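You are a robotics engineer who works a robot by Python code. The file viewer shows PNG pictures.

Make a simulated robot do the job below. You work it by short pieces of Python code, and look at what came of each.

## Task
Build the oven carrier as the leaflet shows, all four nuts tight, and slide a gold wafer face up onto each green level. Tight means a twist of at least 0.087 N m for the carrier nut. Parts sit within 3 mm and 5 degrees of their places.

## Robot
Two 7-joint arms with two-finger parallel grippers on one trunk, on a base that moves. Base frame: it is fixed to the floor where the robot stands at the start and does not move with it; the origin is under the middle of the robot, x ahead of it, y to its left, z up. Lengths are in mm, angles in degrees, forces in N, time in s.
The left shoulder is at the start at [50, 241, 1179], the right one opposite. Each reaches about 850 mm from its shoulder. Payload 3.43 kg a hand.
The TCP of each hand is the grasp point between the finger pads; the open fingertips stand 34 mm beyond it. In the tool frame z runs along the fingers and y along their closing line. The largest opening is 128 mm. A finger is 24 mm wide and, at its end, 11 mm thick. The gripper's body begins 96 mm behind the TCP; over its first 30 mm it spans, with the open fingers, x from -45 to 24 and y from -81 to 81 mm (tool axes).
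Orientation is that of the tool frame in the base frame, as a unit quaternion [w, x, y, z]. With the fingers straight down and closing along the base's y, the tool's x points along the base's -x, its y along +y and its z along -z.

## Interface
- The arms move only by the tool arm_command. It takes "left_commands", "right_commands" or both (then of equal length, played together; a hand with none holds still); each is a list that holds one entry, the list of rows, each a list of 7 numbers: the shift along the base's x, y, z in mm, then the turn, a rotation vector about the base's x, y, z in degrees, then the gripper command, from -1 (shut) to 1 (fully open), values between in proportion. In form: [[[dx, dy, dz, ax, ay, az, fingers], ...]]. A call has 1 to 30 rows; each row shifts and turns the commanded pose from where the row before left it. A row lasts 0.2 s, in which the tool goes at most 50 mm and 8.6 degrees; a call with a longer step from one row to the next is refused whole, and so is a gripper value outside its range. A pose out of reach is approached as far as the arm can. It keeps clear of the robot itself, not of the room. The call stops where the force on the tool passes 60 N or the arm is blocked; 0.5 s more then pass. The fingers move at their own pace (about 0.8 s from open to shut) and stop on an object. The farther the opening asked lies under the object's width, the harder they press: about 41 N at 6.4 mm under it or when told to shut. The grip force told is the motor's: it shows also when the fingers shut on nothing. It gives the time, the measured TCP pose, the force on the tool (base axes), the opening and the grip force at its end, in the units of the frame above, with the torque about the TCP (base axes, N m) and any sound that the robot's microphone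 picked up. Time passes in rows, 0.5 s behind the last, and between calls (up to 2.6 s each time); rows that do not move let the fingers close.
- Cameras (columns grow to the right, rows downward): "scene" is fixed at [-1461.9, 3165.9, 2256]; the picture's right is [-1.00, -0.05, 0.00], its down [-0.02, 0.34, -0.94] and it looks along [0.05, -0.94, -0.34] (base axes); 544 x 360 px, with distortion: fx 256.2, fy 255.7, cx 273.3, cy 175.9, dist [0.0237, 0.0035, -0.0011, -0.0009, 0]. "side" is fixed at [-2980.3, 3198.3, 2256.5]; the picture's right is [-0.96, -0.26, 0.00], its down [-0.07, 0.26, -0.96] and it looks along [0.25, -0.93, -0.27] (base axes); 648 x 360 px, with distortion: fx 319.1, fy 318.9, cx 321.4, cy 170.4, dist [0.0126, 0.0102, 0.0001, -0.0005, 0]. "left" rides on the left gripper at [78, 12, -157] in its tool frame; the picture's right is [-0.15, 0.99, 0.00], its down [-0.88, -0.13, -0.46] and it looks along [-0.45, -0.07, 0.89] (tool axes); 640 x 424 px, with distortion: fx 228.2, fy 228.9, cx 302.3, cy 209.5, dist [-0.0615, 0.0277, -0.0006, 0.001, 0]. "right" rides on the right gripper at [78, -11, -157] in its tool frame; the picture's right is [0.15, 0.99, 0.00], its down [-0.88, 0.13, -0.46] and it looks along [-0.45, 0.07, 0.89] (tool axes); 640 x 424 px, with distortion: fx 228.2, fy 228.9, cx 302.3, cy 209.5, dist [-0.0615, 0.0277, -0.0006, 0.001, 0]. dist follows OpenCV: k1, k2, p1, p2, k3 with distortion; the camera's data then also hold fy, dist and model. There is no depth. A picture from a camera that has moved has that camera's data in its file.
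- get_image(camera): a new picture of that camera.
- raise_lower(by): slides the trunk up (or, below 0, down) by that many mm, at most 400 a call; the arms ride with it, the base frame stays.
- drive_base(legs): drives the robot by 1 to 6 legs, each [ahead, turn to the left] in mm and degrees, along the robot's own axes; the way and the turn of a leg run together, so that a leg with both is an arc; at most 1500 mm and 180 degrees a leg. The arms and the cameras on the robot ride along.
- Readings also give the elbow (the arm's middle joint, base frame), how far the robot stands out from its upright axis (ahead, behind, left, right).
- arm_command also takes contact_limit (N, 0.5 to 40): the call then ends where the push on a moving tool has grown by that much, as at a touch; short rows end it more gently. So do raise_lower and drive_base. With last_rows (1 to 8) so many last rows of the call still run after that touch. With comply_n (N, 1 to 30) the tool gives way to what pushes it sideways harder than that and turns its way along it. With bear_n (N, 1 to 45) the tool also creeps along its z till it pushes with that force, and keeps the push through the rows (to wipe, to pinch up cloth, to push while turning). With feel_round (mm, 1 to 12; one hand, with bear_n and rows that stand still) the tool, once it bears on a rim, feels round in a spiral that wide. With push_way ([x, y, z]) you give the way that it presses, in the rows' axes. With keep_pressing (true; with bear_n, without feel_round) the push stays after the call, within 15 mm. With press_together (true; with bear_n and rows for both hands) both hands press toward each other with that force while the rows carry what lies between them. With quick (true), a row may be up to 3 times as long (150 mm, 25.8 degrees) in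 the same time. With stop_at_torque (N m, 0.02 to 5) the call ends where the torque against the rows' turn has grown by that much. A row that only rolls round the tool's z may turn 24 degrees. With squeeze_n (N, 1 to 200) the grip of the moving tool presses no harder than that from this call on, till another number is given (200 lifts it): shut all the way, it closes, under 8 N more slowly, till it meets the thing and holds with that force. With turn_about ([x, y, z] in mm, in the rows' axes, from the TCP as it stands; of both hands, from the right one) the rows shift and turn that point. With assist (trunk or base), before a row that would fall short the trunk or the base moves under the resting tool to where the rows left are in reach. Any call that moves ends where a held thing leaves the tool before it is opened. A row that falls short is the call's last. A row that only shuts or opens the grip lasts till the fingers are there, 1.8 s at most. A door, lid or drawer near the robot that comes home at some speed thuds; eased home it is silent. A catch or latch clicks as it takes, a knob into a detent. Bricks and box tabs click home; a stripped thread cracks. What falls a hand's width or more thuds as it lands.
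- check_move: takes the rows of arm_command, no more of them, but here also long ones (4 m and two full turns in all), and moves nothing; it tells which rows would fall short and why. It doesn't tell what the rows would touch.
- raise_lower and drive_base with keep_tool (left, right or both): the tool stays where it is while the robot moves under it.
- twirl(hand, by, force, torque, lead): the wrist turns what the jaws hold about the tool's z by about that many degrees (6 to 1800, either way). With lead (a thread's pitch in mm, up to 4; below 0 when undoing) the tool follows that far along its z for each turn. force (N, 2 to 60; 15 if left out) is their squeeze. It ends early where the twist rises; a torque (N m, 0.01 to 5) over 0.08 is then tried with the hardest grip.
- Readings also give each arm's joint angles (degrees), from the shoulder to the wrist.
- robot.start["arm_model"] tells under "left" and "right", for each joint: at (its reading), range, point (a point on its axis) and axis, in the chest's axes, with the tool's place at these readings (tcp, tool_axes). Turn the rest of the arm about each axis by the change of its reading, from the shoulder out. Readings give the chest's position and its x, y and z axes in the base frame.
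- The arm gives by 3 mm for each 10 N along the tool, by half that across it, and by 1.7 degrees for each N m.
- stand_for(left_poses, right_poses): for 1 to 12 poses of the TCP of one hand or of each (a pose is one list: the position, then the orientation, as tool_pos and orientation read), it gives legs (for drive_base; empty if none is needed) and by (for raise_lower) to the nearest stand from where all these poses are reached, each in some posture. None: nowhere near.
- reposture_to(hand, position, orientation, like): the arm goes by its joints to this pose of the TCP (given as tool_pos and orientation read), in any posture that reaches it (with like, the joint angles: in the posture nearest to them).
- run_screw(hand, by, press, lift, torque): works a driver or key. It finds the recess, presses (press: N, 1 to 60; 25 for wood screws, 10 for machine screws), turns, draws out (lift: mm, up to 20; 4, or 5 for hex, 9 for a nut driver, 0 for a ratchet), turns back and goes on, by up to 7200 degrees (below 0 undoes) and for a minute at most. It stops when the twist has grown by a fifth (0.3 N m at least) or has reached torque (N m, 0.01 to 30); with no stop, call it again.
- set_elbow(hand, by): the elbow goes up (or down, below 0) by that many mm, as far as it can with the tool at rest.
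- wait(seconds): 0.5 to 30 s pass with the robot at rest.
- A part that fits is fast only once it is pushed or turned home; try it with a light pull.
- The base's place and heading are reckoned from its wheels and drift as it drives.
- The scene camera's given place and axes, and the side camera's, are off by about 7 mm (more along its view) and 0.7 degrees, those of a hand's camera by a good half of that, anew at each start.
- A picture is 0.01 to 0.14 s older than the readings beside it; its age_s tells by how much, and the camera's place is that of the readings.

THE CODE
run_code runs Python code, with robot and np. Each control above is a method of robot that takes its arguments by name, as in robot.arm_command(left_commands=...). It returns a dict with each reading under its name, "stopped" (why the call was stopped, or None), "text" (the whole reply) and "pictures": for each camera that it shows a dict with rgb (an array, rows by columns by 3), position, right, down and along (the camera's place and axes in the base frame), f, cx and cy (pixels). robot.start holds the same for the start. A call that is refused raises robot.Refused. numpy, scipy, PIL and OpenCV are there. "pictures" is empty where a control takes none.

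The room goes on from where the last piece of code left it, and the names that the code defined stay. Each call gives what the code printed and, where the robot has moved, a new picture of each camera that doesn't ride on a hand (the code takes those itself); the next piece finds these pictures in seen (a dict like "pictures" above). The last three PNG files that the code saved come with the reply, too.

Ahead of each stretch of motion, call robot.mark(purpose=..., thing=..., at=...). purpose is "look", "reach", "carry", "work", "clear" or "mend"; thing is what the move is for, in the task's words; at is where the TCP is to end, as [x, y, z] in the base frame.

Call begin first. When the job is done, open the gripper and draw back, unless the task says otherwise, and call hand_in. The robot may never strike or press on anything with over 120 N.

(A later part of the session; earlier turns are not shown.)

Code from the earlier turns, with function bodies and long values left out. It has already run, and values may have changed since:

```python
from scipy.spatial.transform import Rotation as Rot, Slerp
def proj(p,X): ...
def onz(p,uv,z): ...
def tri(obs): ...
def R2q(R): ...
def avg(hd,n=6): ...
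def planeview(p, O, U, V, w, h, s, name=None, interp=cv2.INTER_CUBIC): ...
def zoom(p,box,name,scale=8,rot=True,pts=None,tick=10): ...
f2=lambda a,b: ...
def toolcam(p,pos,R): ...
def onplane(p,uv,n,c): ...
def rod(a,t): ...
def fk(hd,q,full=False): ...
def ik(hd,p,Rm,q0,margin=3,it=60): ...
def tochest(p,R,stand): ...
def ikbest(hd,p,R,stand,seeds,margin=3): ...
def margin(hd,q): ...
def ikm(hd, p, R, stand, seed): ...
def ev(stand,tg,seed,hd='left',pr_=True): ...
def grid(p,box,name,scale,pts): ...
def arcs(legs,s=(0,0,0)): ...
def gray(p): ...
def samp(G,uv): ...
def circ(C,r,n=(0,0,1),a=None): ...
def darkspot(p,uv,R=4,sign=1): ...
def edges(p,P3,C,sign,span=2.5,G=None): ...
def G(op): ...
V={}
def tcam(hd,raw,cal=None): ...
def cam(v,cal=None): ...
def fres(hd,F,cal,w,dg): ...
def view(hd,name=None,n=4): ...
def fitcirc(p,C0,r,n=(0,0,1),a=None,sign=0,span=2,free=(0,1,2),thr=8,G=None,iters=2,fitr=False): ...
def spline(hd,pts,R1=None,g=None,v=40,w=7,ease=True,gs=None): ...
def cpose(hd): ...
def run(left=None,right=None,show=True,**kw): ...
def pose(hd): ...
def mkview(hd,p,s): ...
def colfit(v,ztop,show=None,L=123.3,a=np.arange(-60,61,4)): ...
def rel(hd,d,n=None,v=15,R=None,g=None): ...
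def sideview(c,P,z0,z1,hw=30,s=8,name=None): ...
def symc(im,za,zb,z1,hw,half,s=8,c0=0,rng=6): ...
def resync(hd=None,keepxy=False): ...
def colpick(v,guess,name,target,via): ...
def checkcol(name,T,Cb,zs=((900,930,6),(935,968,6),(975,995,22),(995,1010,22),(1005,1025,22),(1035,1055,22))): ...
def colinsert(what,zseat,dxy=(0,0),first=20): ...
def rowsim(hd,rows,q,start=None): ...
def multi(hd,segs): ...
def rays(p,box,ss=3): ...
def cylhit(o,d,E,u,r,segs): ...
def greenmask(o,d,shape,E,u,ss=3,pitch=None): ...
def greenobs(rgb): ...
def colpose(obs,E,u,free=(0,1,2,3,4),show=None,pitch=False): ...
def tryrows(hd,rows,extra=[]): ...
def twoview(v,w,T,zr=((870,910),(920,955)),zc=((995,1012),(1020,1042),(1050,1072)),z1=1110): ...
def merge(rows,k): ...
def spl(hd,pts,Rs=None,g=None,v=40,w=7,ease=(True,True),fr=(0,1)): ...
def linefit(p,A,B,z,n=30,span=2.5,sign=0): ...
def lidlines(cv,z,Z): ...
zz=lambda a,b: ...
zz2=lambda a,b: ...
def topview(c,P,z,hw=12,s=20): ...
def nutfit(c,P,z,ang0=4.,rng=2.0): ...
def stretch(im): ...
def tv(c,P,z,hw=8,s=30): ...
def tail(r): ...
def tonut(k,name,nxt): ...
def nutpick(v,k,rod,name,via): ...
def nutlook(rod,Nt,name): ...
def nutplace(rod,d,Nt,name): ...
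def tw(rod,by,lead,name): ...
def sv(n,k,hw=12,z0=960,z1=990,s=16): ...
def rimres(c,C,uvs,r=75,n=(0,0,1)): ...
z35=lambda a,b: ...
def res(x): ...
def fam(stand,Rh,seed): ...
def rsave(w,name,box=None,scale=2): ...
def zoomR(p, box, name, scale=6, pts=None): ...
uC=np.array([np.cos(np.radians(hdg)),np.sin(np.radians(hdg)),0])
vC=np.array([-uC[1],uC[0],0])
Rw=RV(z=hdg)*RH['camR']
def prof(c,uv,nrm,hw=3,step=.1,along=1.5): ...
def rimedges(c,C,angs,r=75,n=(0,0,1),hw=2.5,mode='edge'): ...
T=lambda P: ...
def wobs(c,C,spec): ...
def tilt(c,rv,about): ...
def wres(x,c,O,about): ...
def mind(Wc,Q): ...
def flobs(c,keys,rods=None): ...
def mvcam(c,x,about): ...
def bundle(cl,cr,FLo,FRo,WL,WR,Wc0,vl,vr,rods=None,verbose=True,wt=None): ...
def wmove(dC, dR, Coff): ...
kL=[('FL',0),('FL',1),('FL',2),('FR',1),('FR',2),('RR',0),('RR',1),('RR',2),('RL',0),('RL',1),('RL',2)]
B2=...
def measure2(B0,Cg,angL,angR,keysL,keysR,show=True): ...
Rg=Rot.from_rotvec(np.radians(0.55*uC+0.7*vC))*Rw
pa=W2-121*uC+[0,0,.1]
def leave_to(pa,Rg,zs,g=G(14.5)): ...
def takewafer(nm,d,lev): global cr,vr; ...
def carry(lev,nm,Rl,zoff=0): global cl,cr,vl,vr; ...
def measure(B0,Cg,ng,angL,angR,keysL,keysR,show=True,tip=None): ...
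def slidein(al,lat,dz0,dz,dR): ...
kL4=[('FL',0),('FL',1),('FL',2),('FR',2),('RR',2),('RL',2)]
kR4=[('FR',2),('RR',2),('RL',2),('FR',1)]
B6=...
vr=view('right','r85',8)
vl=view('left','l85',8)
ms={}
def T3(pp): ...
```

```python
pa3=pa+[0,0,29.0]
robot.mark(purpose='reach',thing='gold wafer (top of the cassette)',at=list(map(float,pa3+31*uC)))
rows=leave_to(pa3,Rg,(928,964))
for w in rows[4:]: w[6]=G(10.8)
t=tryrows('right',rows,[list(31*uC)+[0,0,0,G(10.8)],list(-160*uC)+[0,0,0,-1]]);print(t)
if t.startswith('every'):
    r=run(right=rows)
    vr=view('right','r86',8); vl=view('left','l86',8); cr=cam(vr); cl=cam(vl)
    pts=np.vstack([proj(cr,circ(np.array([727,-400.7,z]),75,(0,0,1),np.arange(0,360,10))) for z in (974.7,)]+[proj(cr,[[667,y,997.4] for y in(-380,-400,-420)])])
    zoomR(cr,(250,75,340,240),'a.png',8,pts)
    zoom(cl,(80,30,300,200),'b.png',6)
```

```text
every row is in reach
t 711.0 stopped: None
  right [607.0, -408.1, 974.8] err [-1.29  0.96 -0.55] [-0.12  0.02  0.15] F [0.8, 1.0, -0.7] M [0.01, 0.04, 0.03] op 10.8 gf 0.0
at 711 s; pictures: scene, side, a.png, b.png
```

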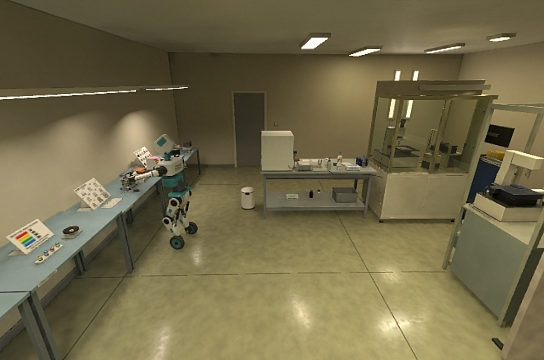

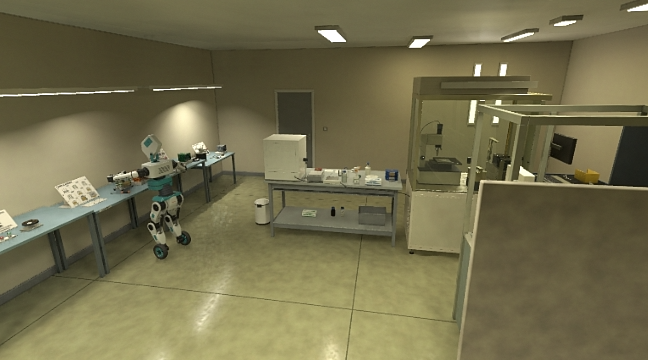

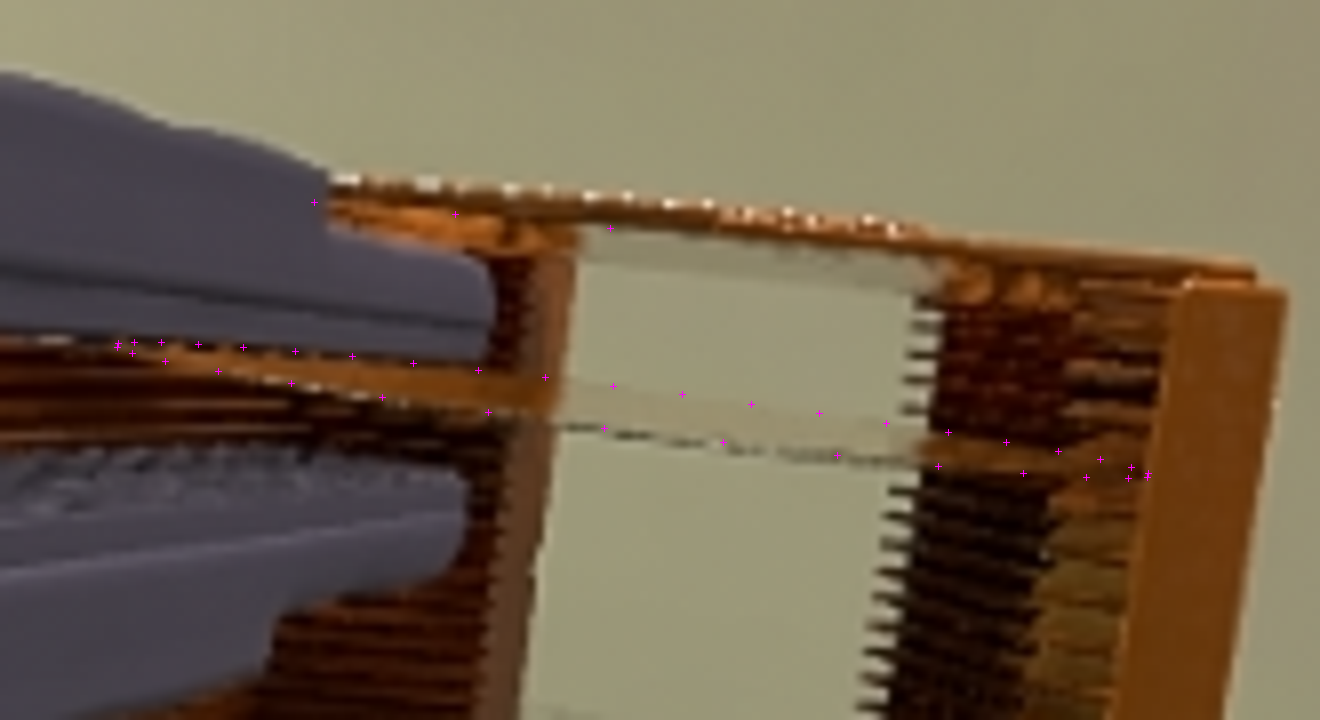

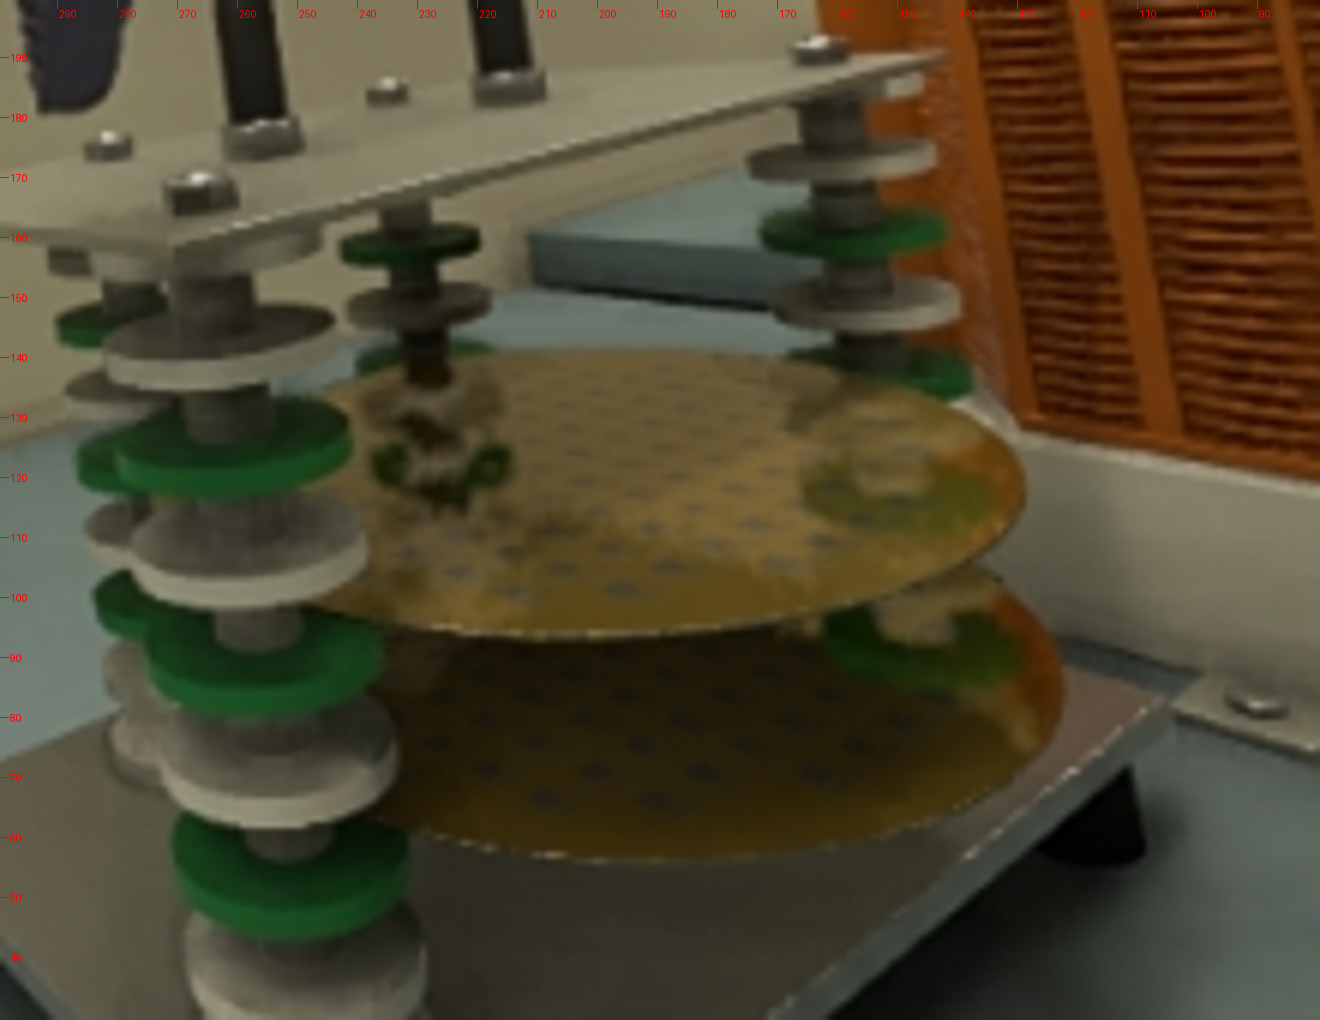

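```python
takewafer('r87',31*uC,2)
```

```text
t 712.8 stopped: None
  right [638.5, -406.8, 974.3] err [-0.71  0.01 -1.05] [-0.3   0.07  0.21] F [-0.6, -0.4, 0.1] M [0.0, 0.0, 0.01] op 10.8 gf 0.1
t 713.5 stopped: None
  right [638.6, -406.8, 974.8] err [-0.61  0.01 -0.55] [-0.12 -0.09  0.03] F [0.04, -0.08, 0.31] M [0.0, -0.09, -0.02] op 0.2 gf 38.3
t 718.0 stopped: None
  right [537.5, -413.4, 975.0] err [-1.97  0.65 -0.35] [-0.18 -0.04  0.21] F [-0.6, 1.3, -1.3] M [0.02, 0.01, -0.01] op 0.2 gf 38.8
at 718 s; pictures: scene, side, a.png, b.png, c.png
```

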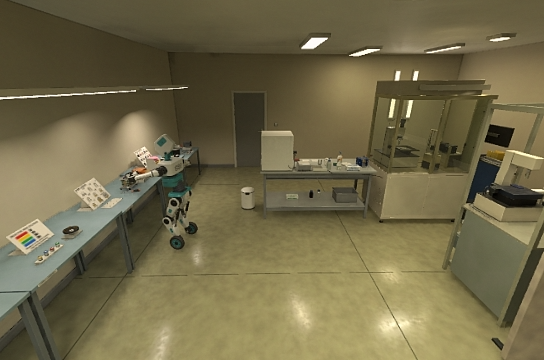

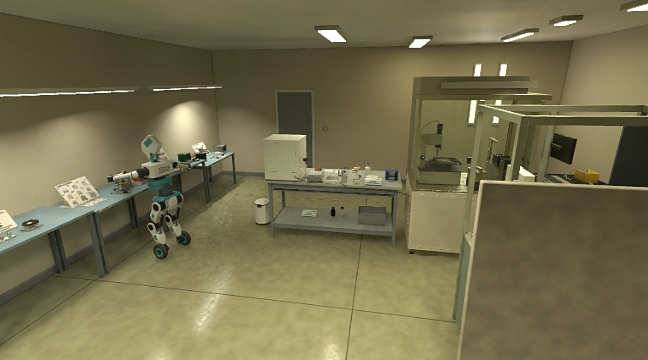

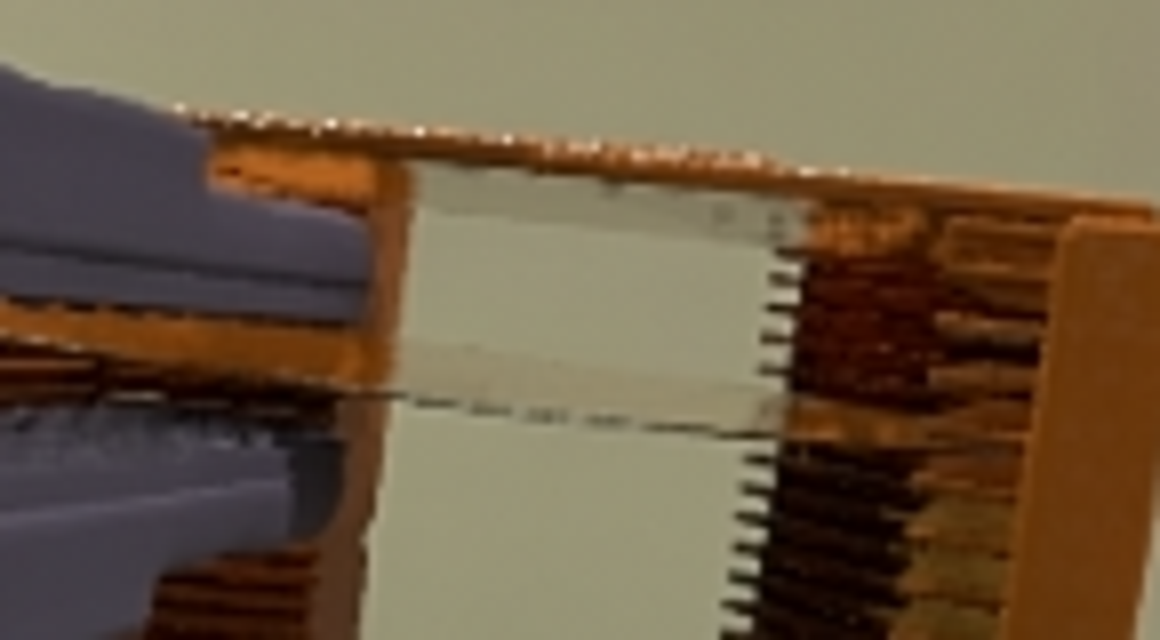

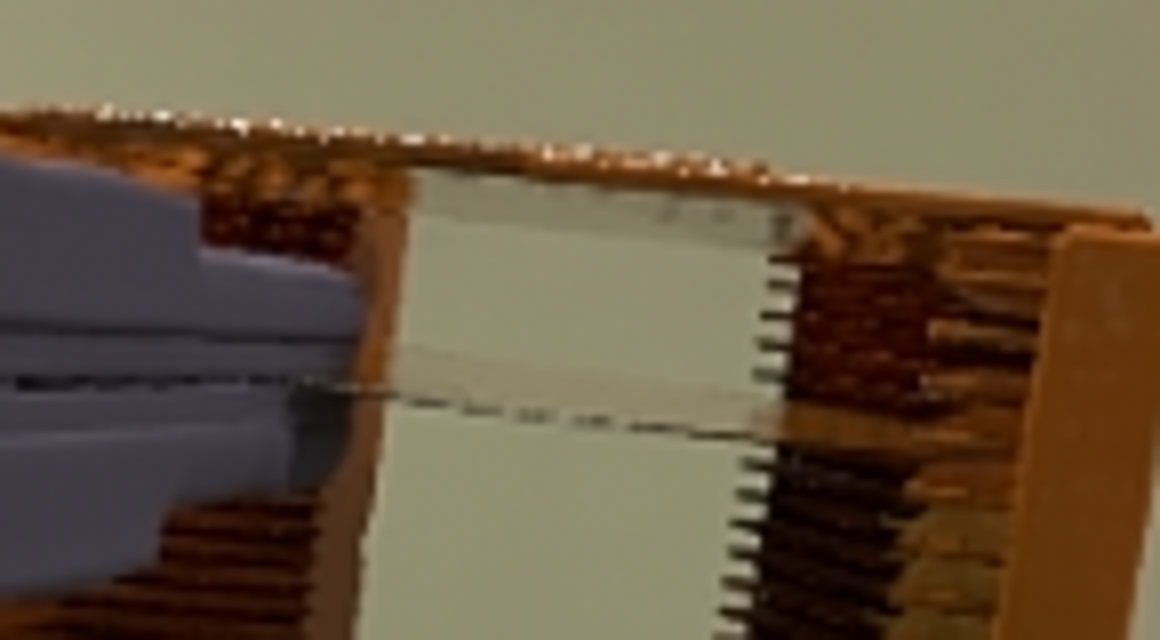

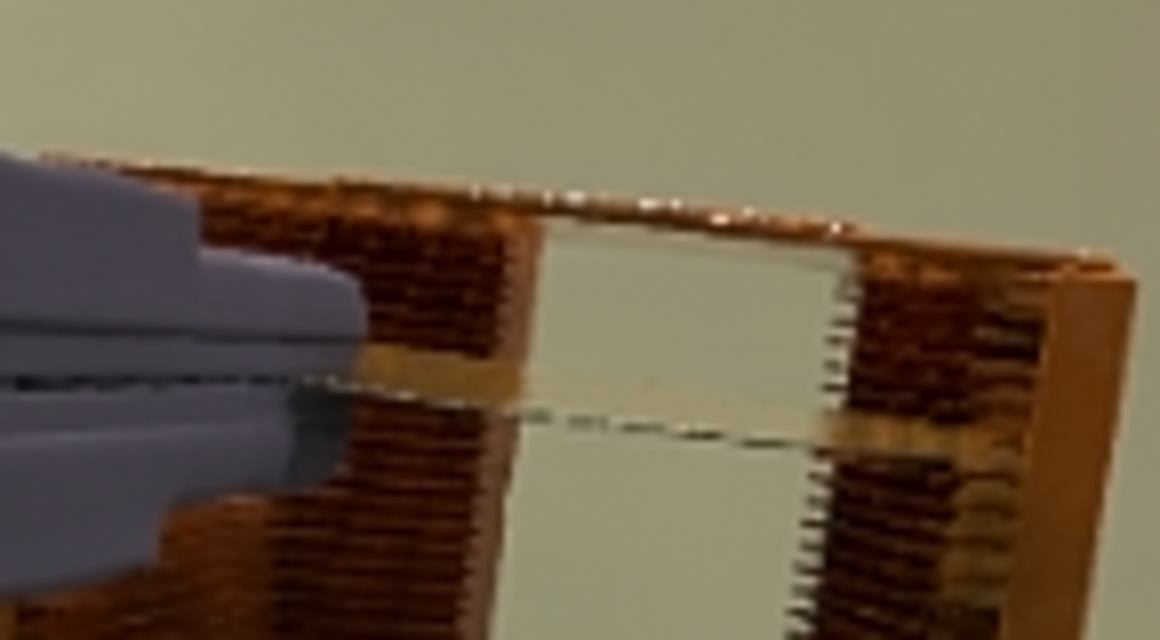

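```python
carry(2,'r88',Rot.from_rotvec(np.radians(.1*uC+.2*vC))*Rw,zoff=-.4)
Coff=np.array([0.2,0,87.3]);NT=np.array([0,-1.,0])
p,R=pose('right')
kL5=[('FL',0),('FL',1),('FL',2),('RL',1),('RL',2),('RR',2)]
kR5=[('FR',2),('FR',1),('FR',0)]
zoom(cl,(0,30,300,220),'c.png',5)
```

```text
13 [np.float64(16.3), np.float64(14.5), np.float64(16.6), np.float64(23.4), np.float64(21.4)]
every row is in reach
t 721.2 stopped: None
  right [587.5, -154.4, 944.6] err [-1.9  1.3 -0.7] [-0.14 -0.15  0.15] F [-1.0, -0.3, 0.3] M [-0.01, 0.04, 0.0] op 0.2 gf 38.6
at 721 s; pictures: scene, side, a.png, b.png, c.png
```

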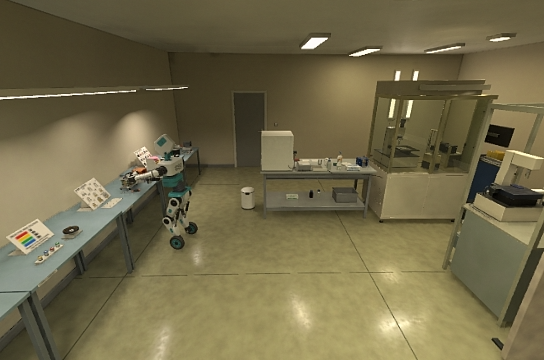

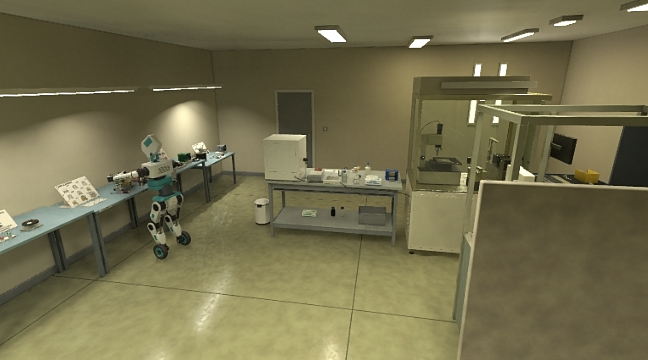

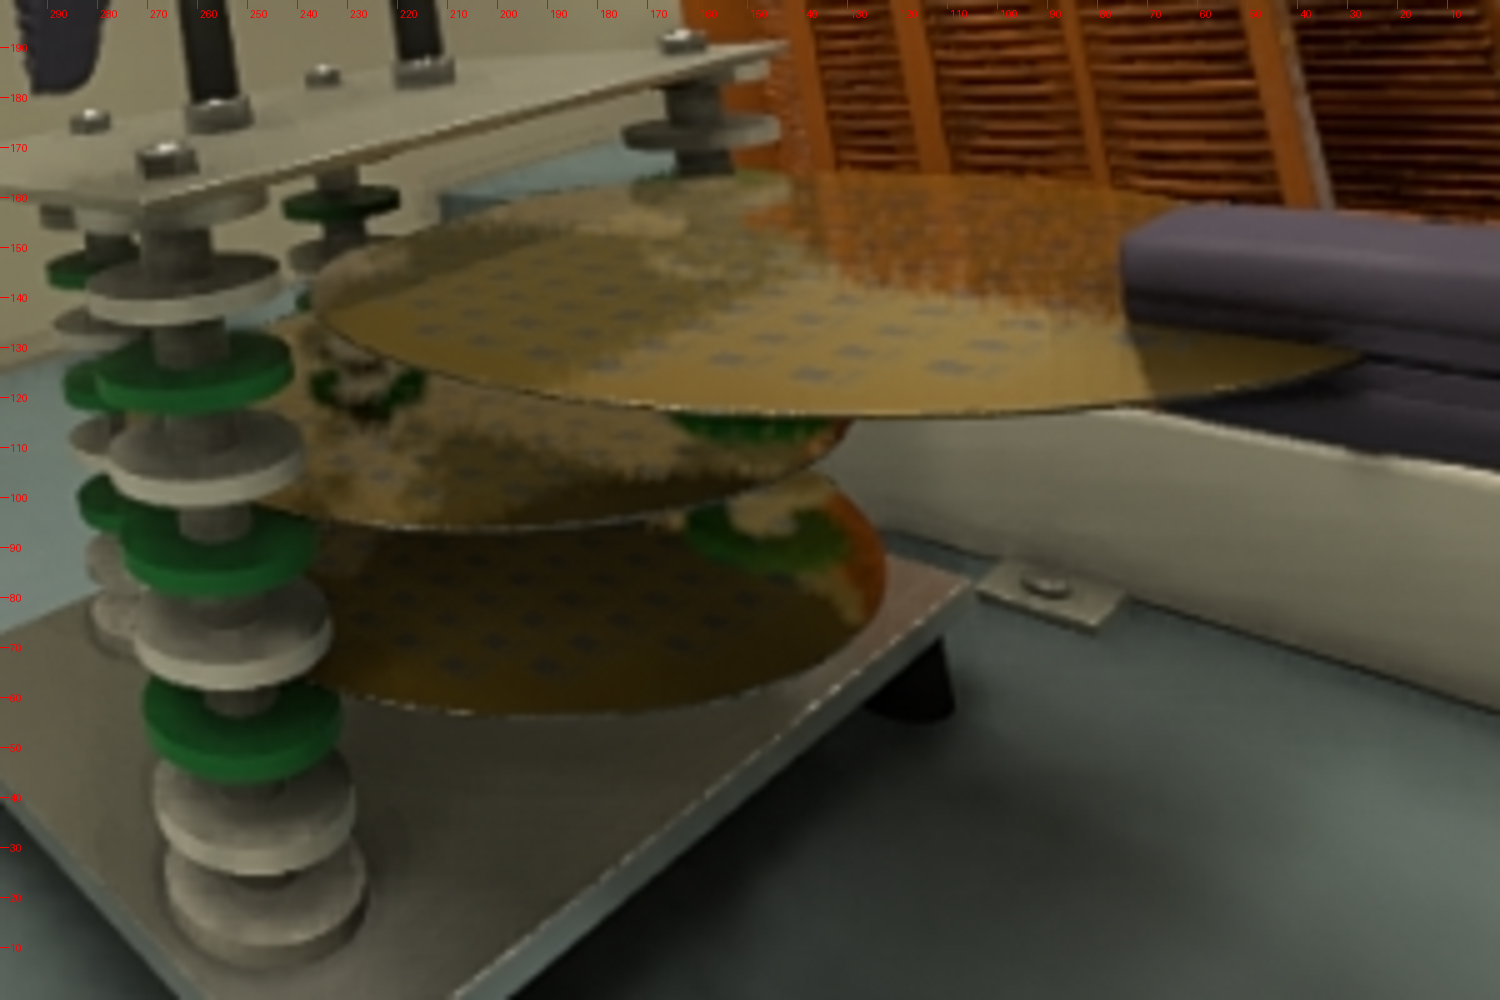

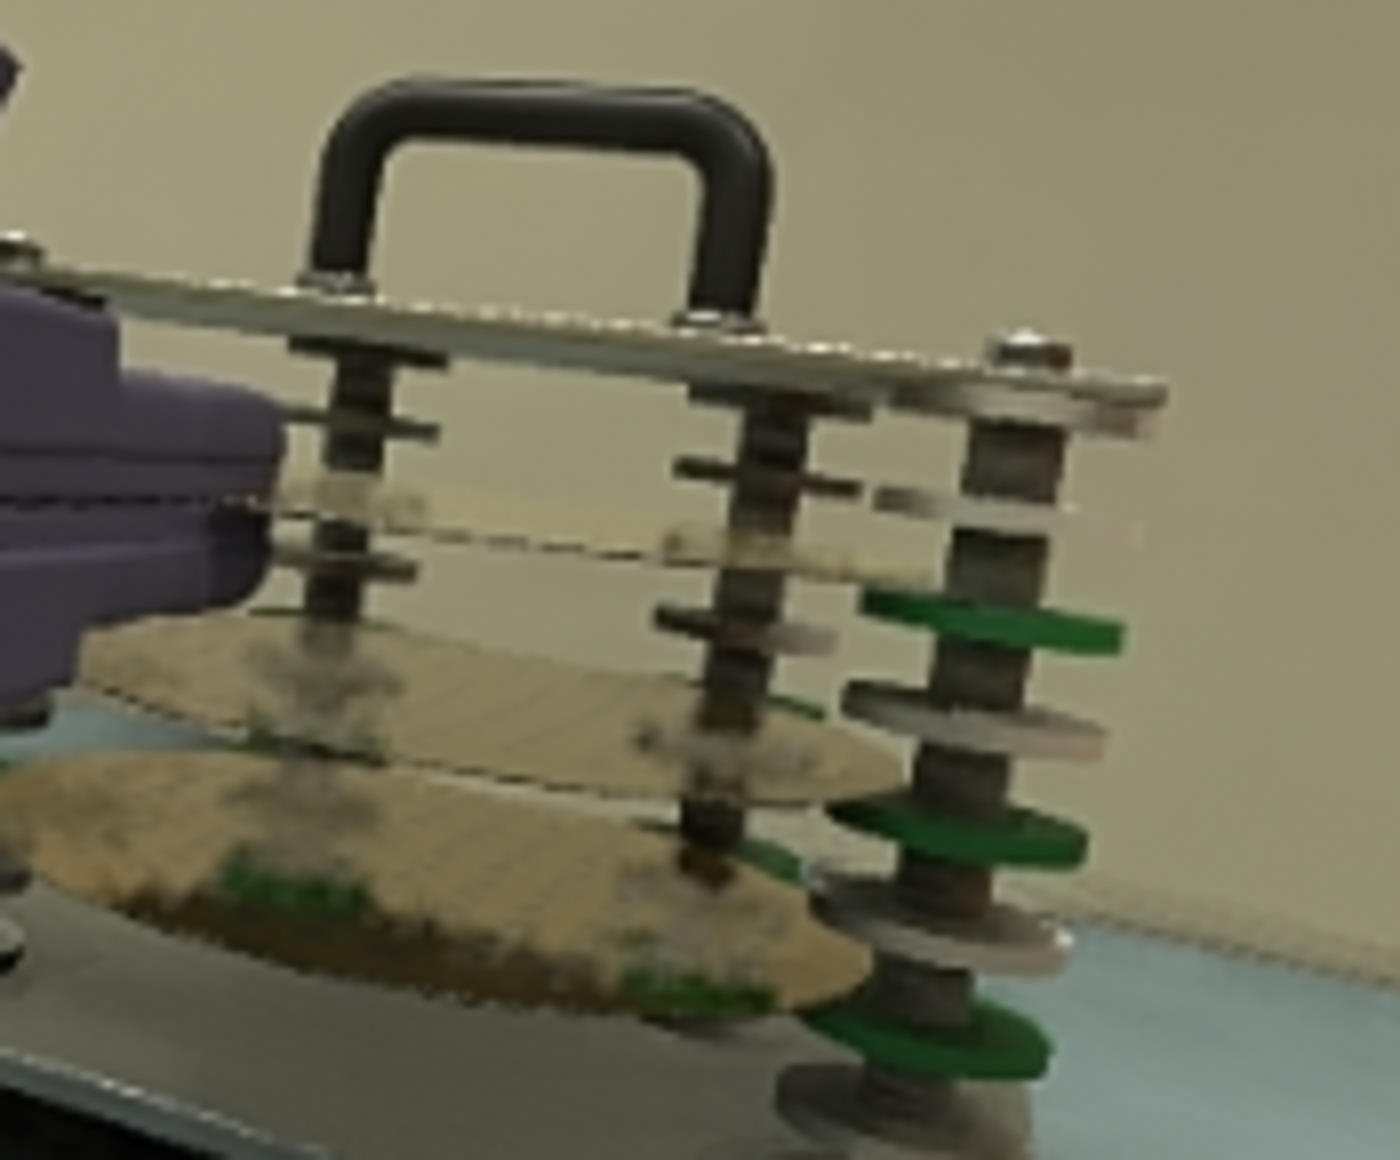

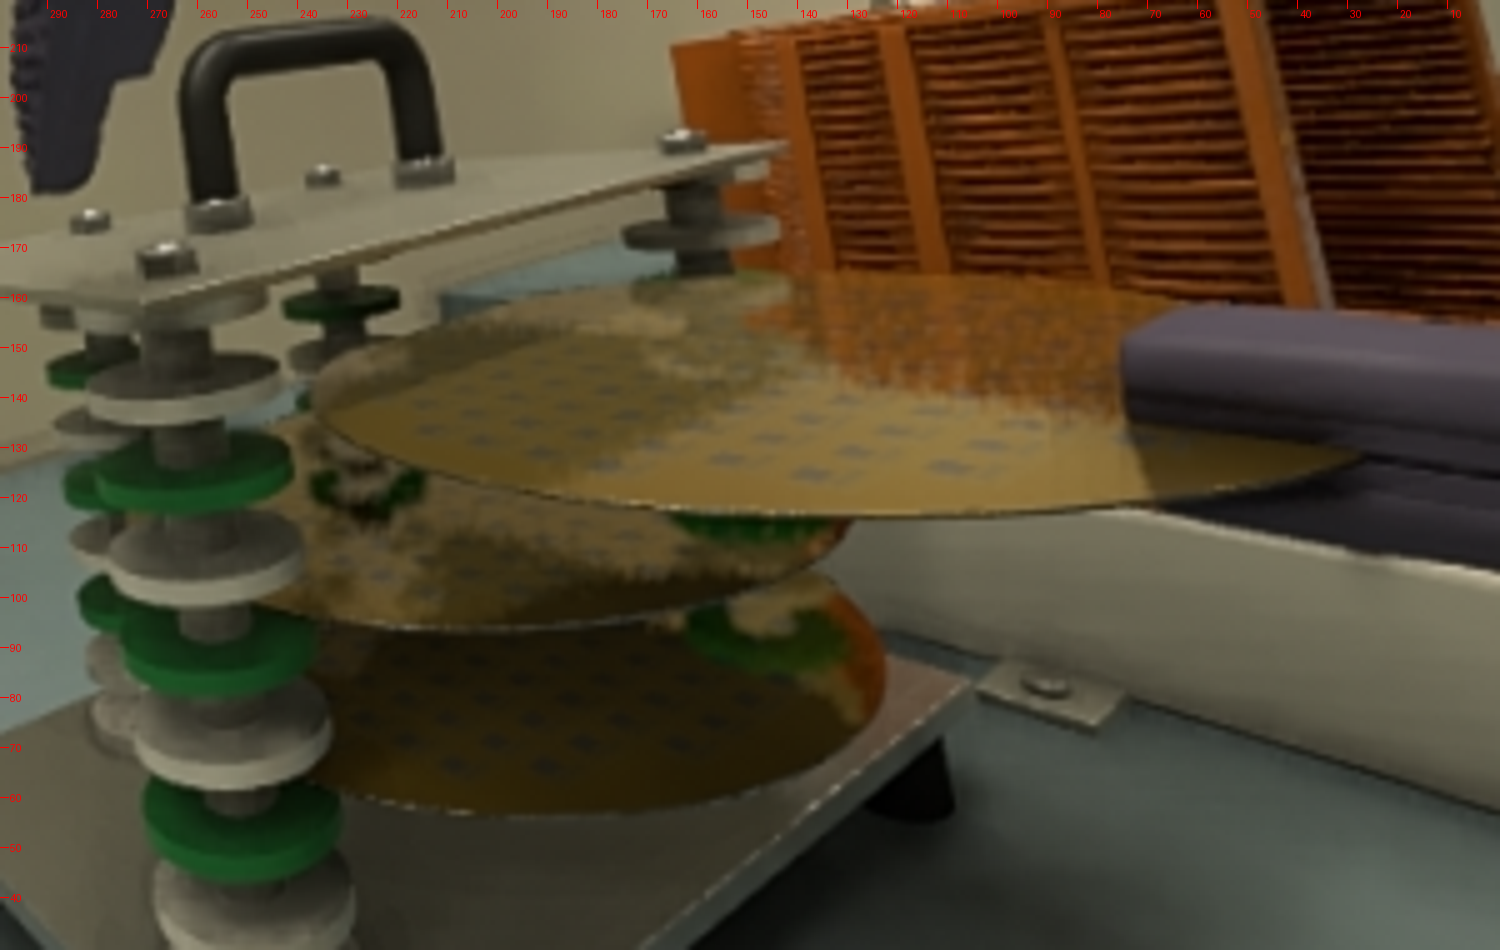

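```python
cl0=cam(V['l78']);FLo0=flobs(cl0,kL)
FLn=flobs(cl,[('FL',2),('RR',2),('RL',2)])
for o in FLn: print(o[:2],o[2]-[q[2] for q in FLo0 if q[:2]==o[:2]][0])
def measure3(Cg,angL,angR,keysR):
    FRo=flobs(cr,keysR);Bx=dict(L=mvcam(cl,B2['x'][:6],vl['pos']),C=Cg,n=np.array([0,0,1.]))
    Cr=vr['pos']+vr['R'].apply(Coff);nr=vr['R'].apply(NT);Rr=cr
    for it,hw in enumerate((4,2,1.8)):
        El=[e for e in rimedges(Bx['L'],Bx['C']+.35*Bx['n'],angL,n=Bx['n'],hw=hw) if e[3]>8]
        Er=[e for e in rimedges(Rr,Cr,angR,n=nr,hw=2.6 if it else 3.5,mode='dark') if e[3]>25]
        Bx=bundle(cl,cr,FLo0,FRo,[e[1] for e in El],[(0,[e[1] for e in Er])],Cg,vl,vr,verbose=it==2)
        Rr,Cr,nr=Bx['R'],Bx['C'],Bx['n']
    print([(int(a),round(float(o),1)) for a,_,o,q in El]);print([(int(a),round(float(o),1)) for a,_,o,q in Er])
    zoom(cl,(0,80,300,210),'a.png',5,pts=proj(Bx['L'],circ(Bx['C'],75,Bx['n'],np.arange(0,360,6))))
    zoomR(Bx['R'],(280,65,330,200),'b.png',11,np.vstack([proj(Bx['R'],circ(Bx['C'],75,Bx['n'],np.arange(0,360,12)))]))
    return Bx
B8=measure3(p+R.apply(Coff)+3*uC,list(range(26,166,4))+list(range(252,336,4)),range(208,254,3),[('FR',2)])
```

```text
('FL', 2) [ 0.14 -0.03]
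('RR', 2) [0.29 0.22]
('RL', 2) [-0.    0.19]
camL [ 2.98 -2.14 -0.08  0.02 -0.33  0.17] camR [-0.4  -1.02  0.43 -0.46  0.41 -0.31]
rods [ 0.54  0.2  -0.34 -0.3  -0.04 -0.06 -0.2   0.34] span 164.01932918091381 rms 1.3212322358842157
wafer [ 677.68 -149.07  944.81] nose-down -0.15036483967350542 left-down 0.3585045066975387 sd [0.78 0.7  0.29 0.14 0.11]
to front mid: along -53.5 lateral(left+) 1.27 +-0.68 | to rear mid: along -140.4 lateral 1.24
TCP [ 587.1  -155.42  945.03] wafer in tool [-0.05 -0.58 90.8 ] [ 0.   -1.   -0.01]
[(26, 0.8), (30, 0.8), (34, 0.8), (38, 0.7), (42, 0.3), (46, -0.0), (50, -0.7), (54, -1.1), (58, -1.1), (62, 0.1), (66, 0.2), (70, 0.5), (74, -0.0), (78, -0.1), (82, 0.5), (86, 0.7), (90, 0.3), (94, -0.4), (98, -0.3), (102, -0.3), (106, 0.5), (110, 0.6), (114, 0.5), (118, -0.0), (122, -0.1), (126, 0.1), (130, 0.4), (134, 0.4), (138, -0.5), (142, 0.5), (146, -0.8), (150, -0.8), (154, 0.2), (158, 0.6), (162, -0.3), (252, 0.6), (256, -0.2), (260, -0.5), (264, -0.2), (268, -0.0), (272, 0.4), (276, 0.6), (280, 0.1), (284, -0.2), (288, -0.1), (296, 0.3), (300, -0.7), (304, 0.3), (308, 0.4), (312, 0.4), (316, -1.0), (320, -0.4), (324, -0.1), (328, -0.6), (332, -0.4)]
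[(208, -0.0), (211, -0.1), (214, 0.2), (217, 0.0), (220, 0.3), (223, -0.0), (226, 0.3), (229, -0.1), (232, 0.2), (235, -0.6), (238, -0.4), (241, 0.1), (244, 0.0), (247, -0.2), (250, -0.2)]
at 721 s; pictures: a.png, b.png
```

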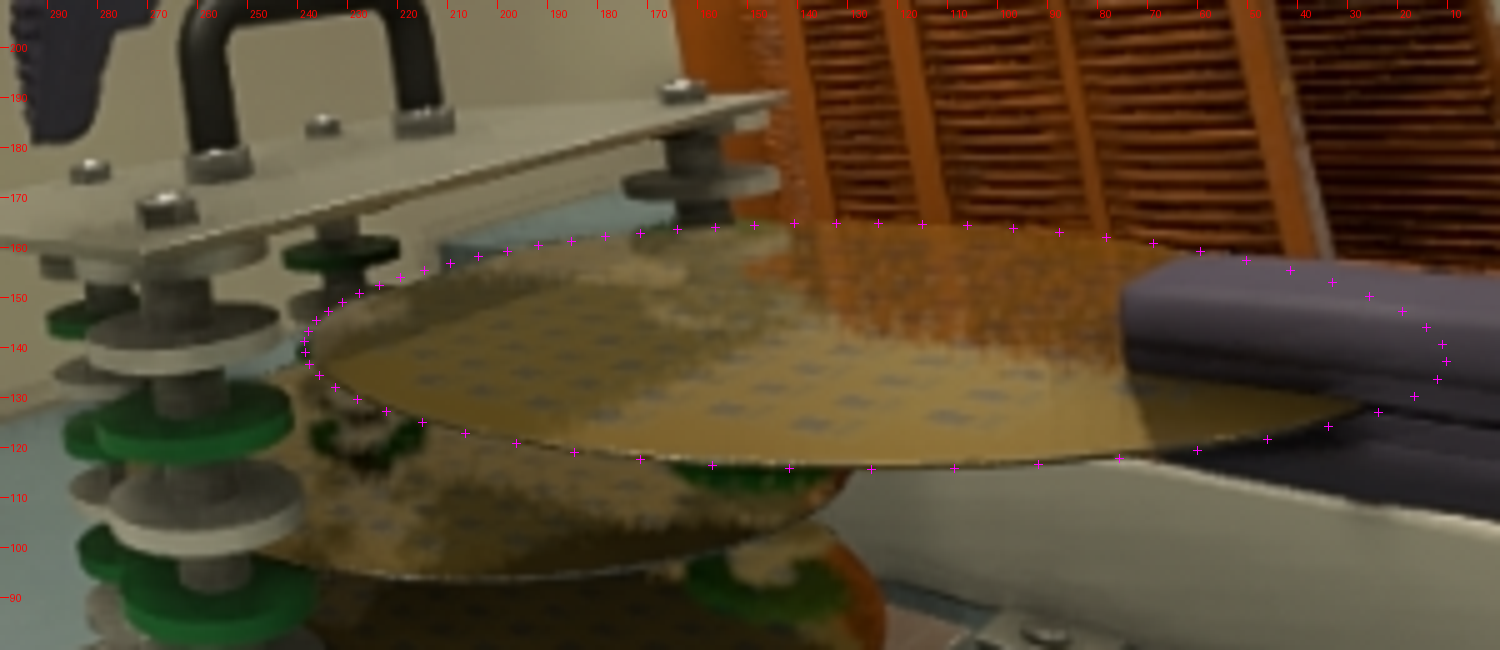

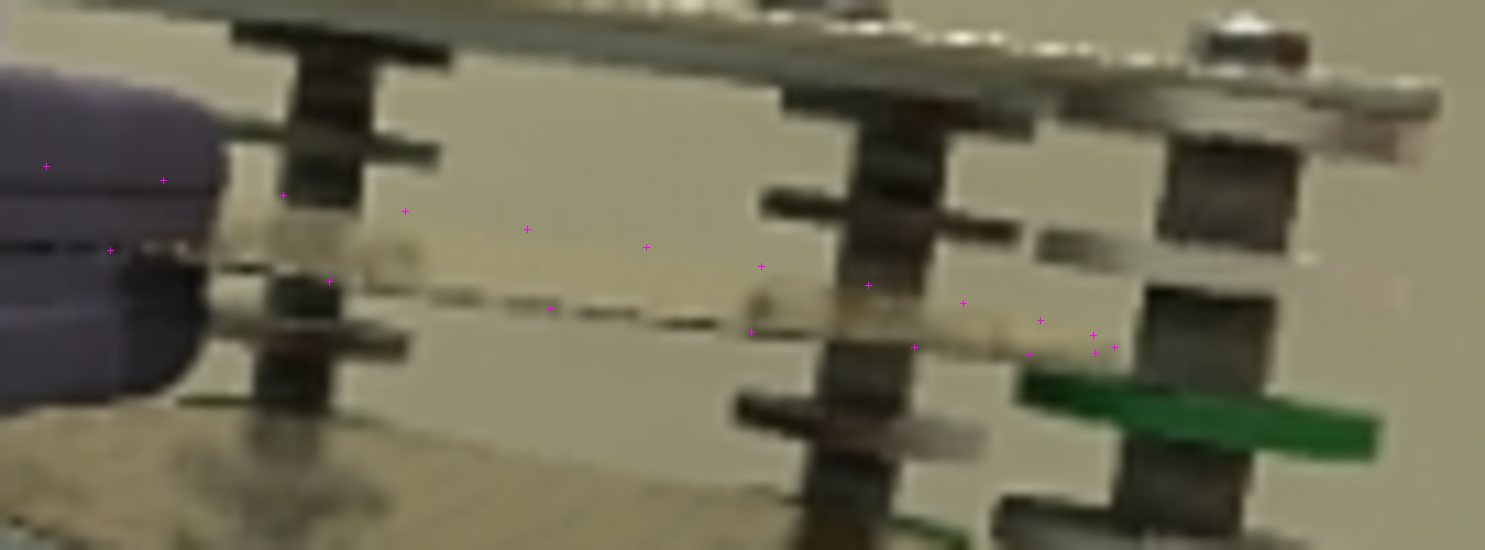

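```python
r=slidein(68.3,-.3,0,-4.5,Rot.from_rotvec(np.radians(.15*vC+.15*uC)))
vr=view('right','r89',8); vl=view('left','l89',8); cr=cam(vr); cl=cam(vl)
Lc=mvcam(cl,B2['x'][:6],vl['pos']);rd=B2['rd'];rm=(rd['RL']+rd['RR'])/2
def wc(al,lat,z): return np.r_[rm,z]+al*uC+lat*vC
pts=np.vstack([proj(Lc,circ(wc(-70.8,0,z),75,(0,0,1),np.arange(0,360,6))) for z in(879.7,909.7,940.4)])
zoom(cl,(100,40,300,200),'a.png',7,pts=pts)
zoom(cl,(100,40,300,200),'c.png',7)
zoomR(cr,(270,55,400,215),'b.png',8)
```

```text
t 724.7 stopped: None
  right [655.7, -151.4, 939.3] err [-1.84 -0.34 -1.73] [ 0.18 -0.3   0.15] F [0.2, -0.1, 0.3] M [0.01, -0.04, -0.01] op 0.2 gf 38.7
at 725 s; pictures: scene, side, a.png, c.png, b.png
```

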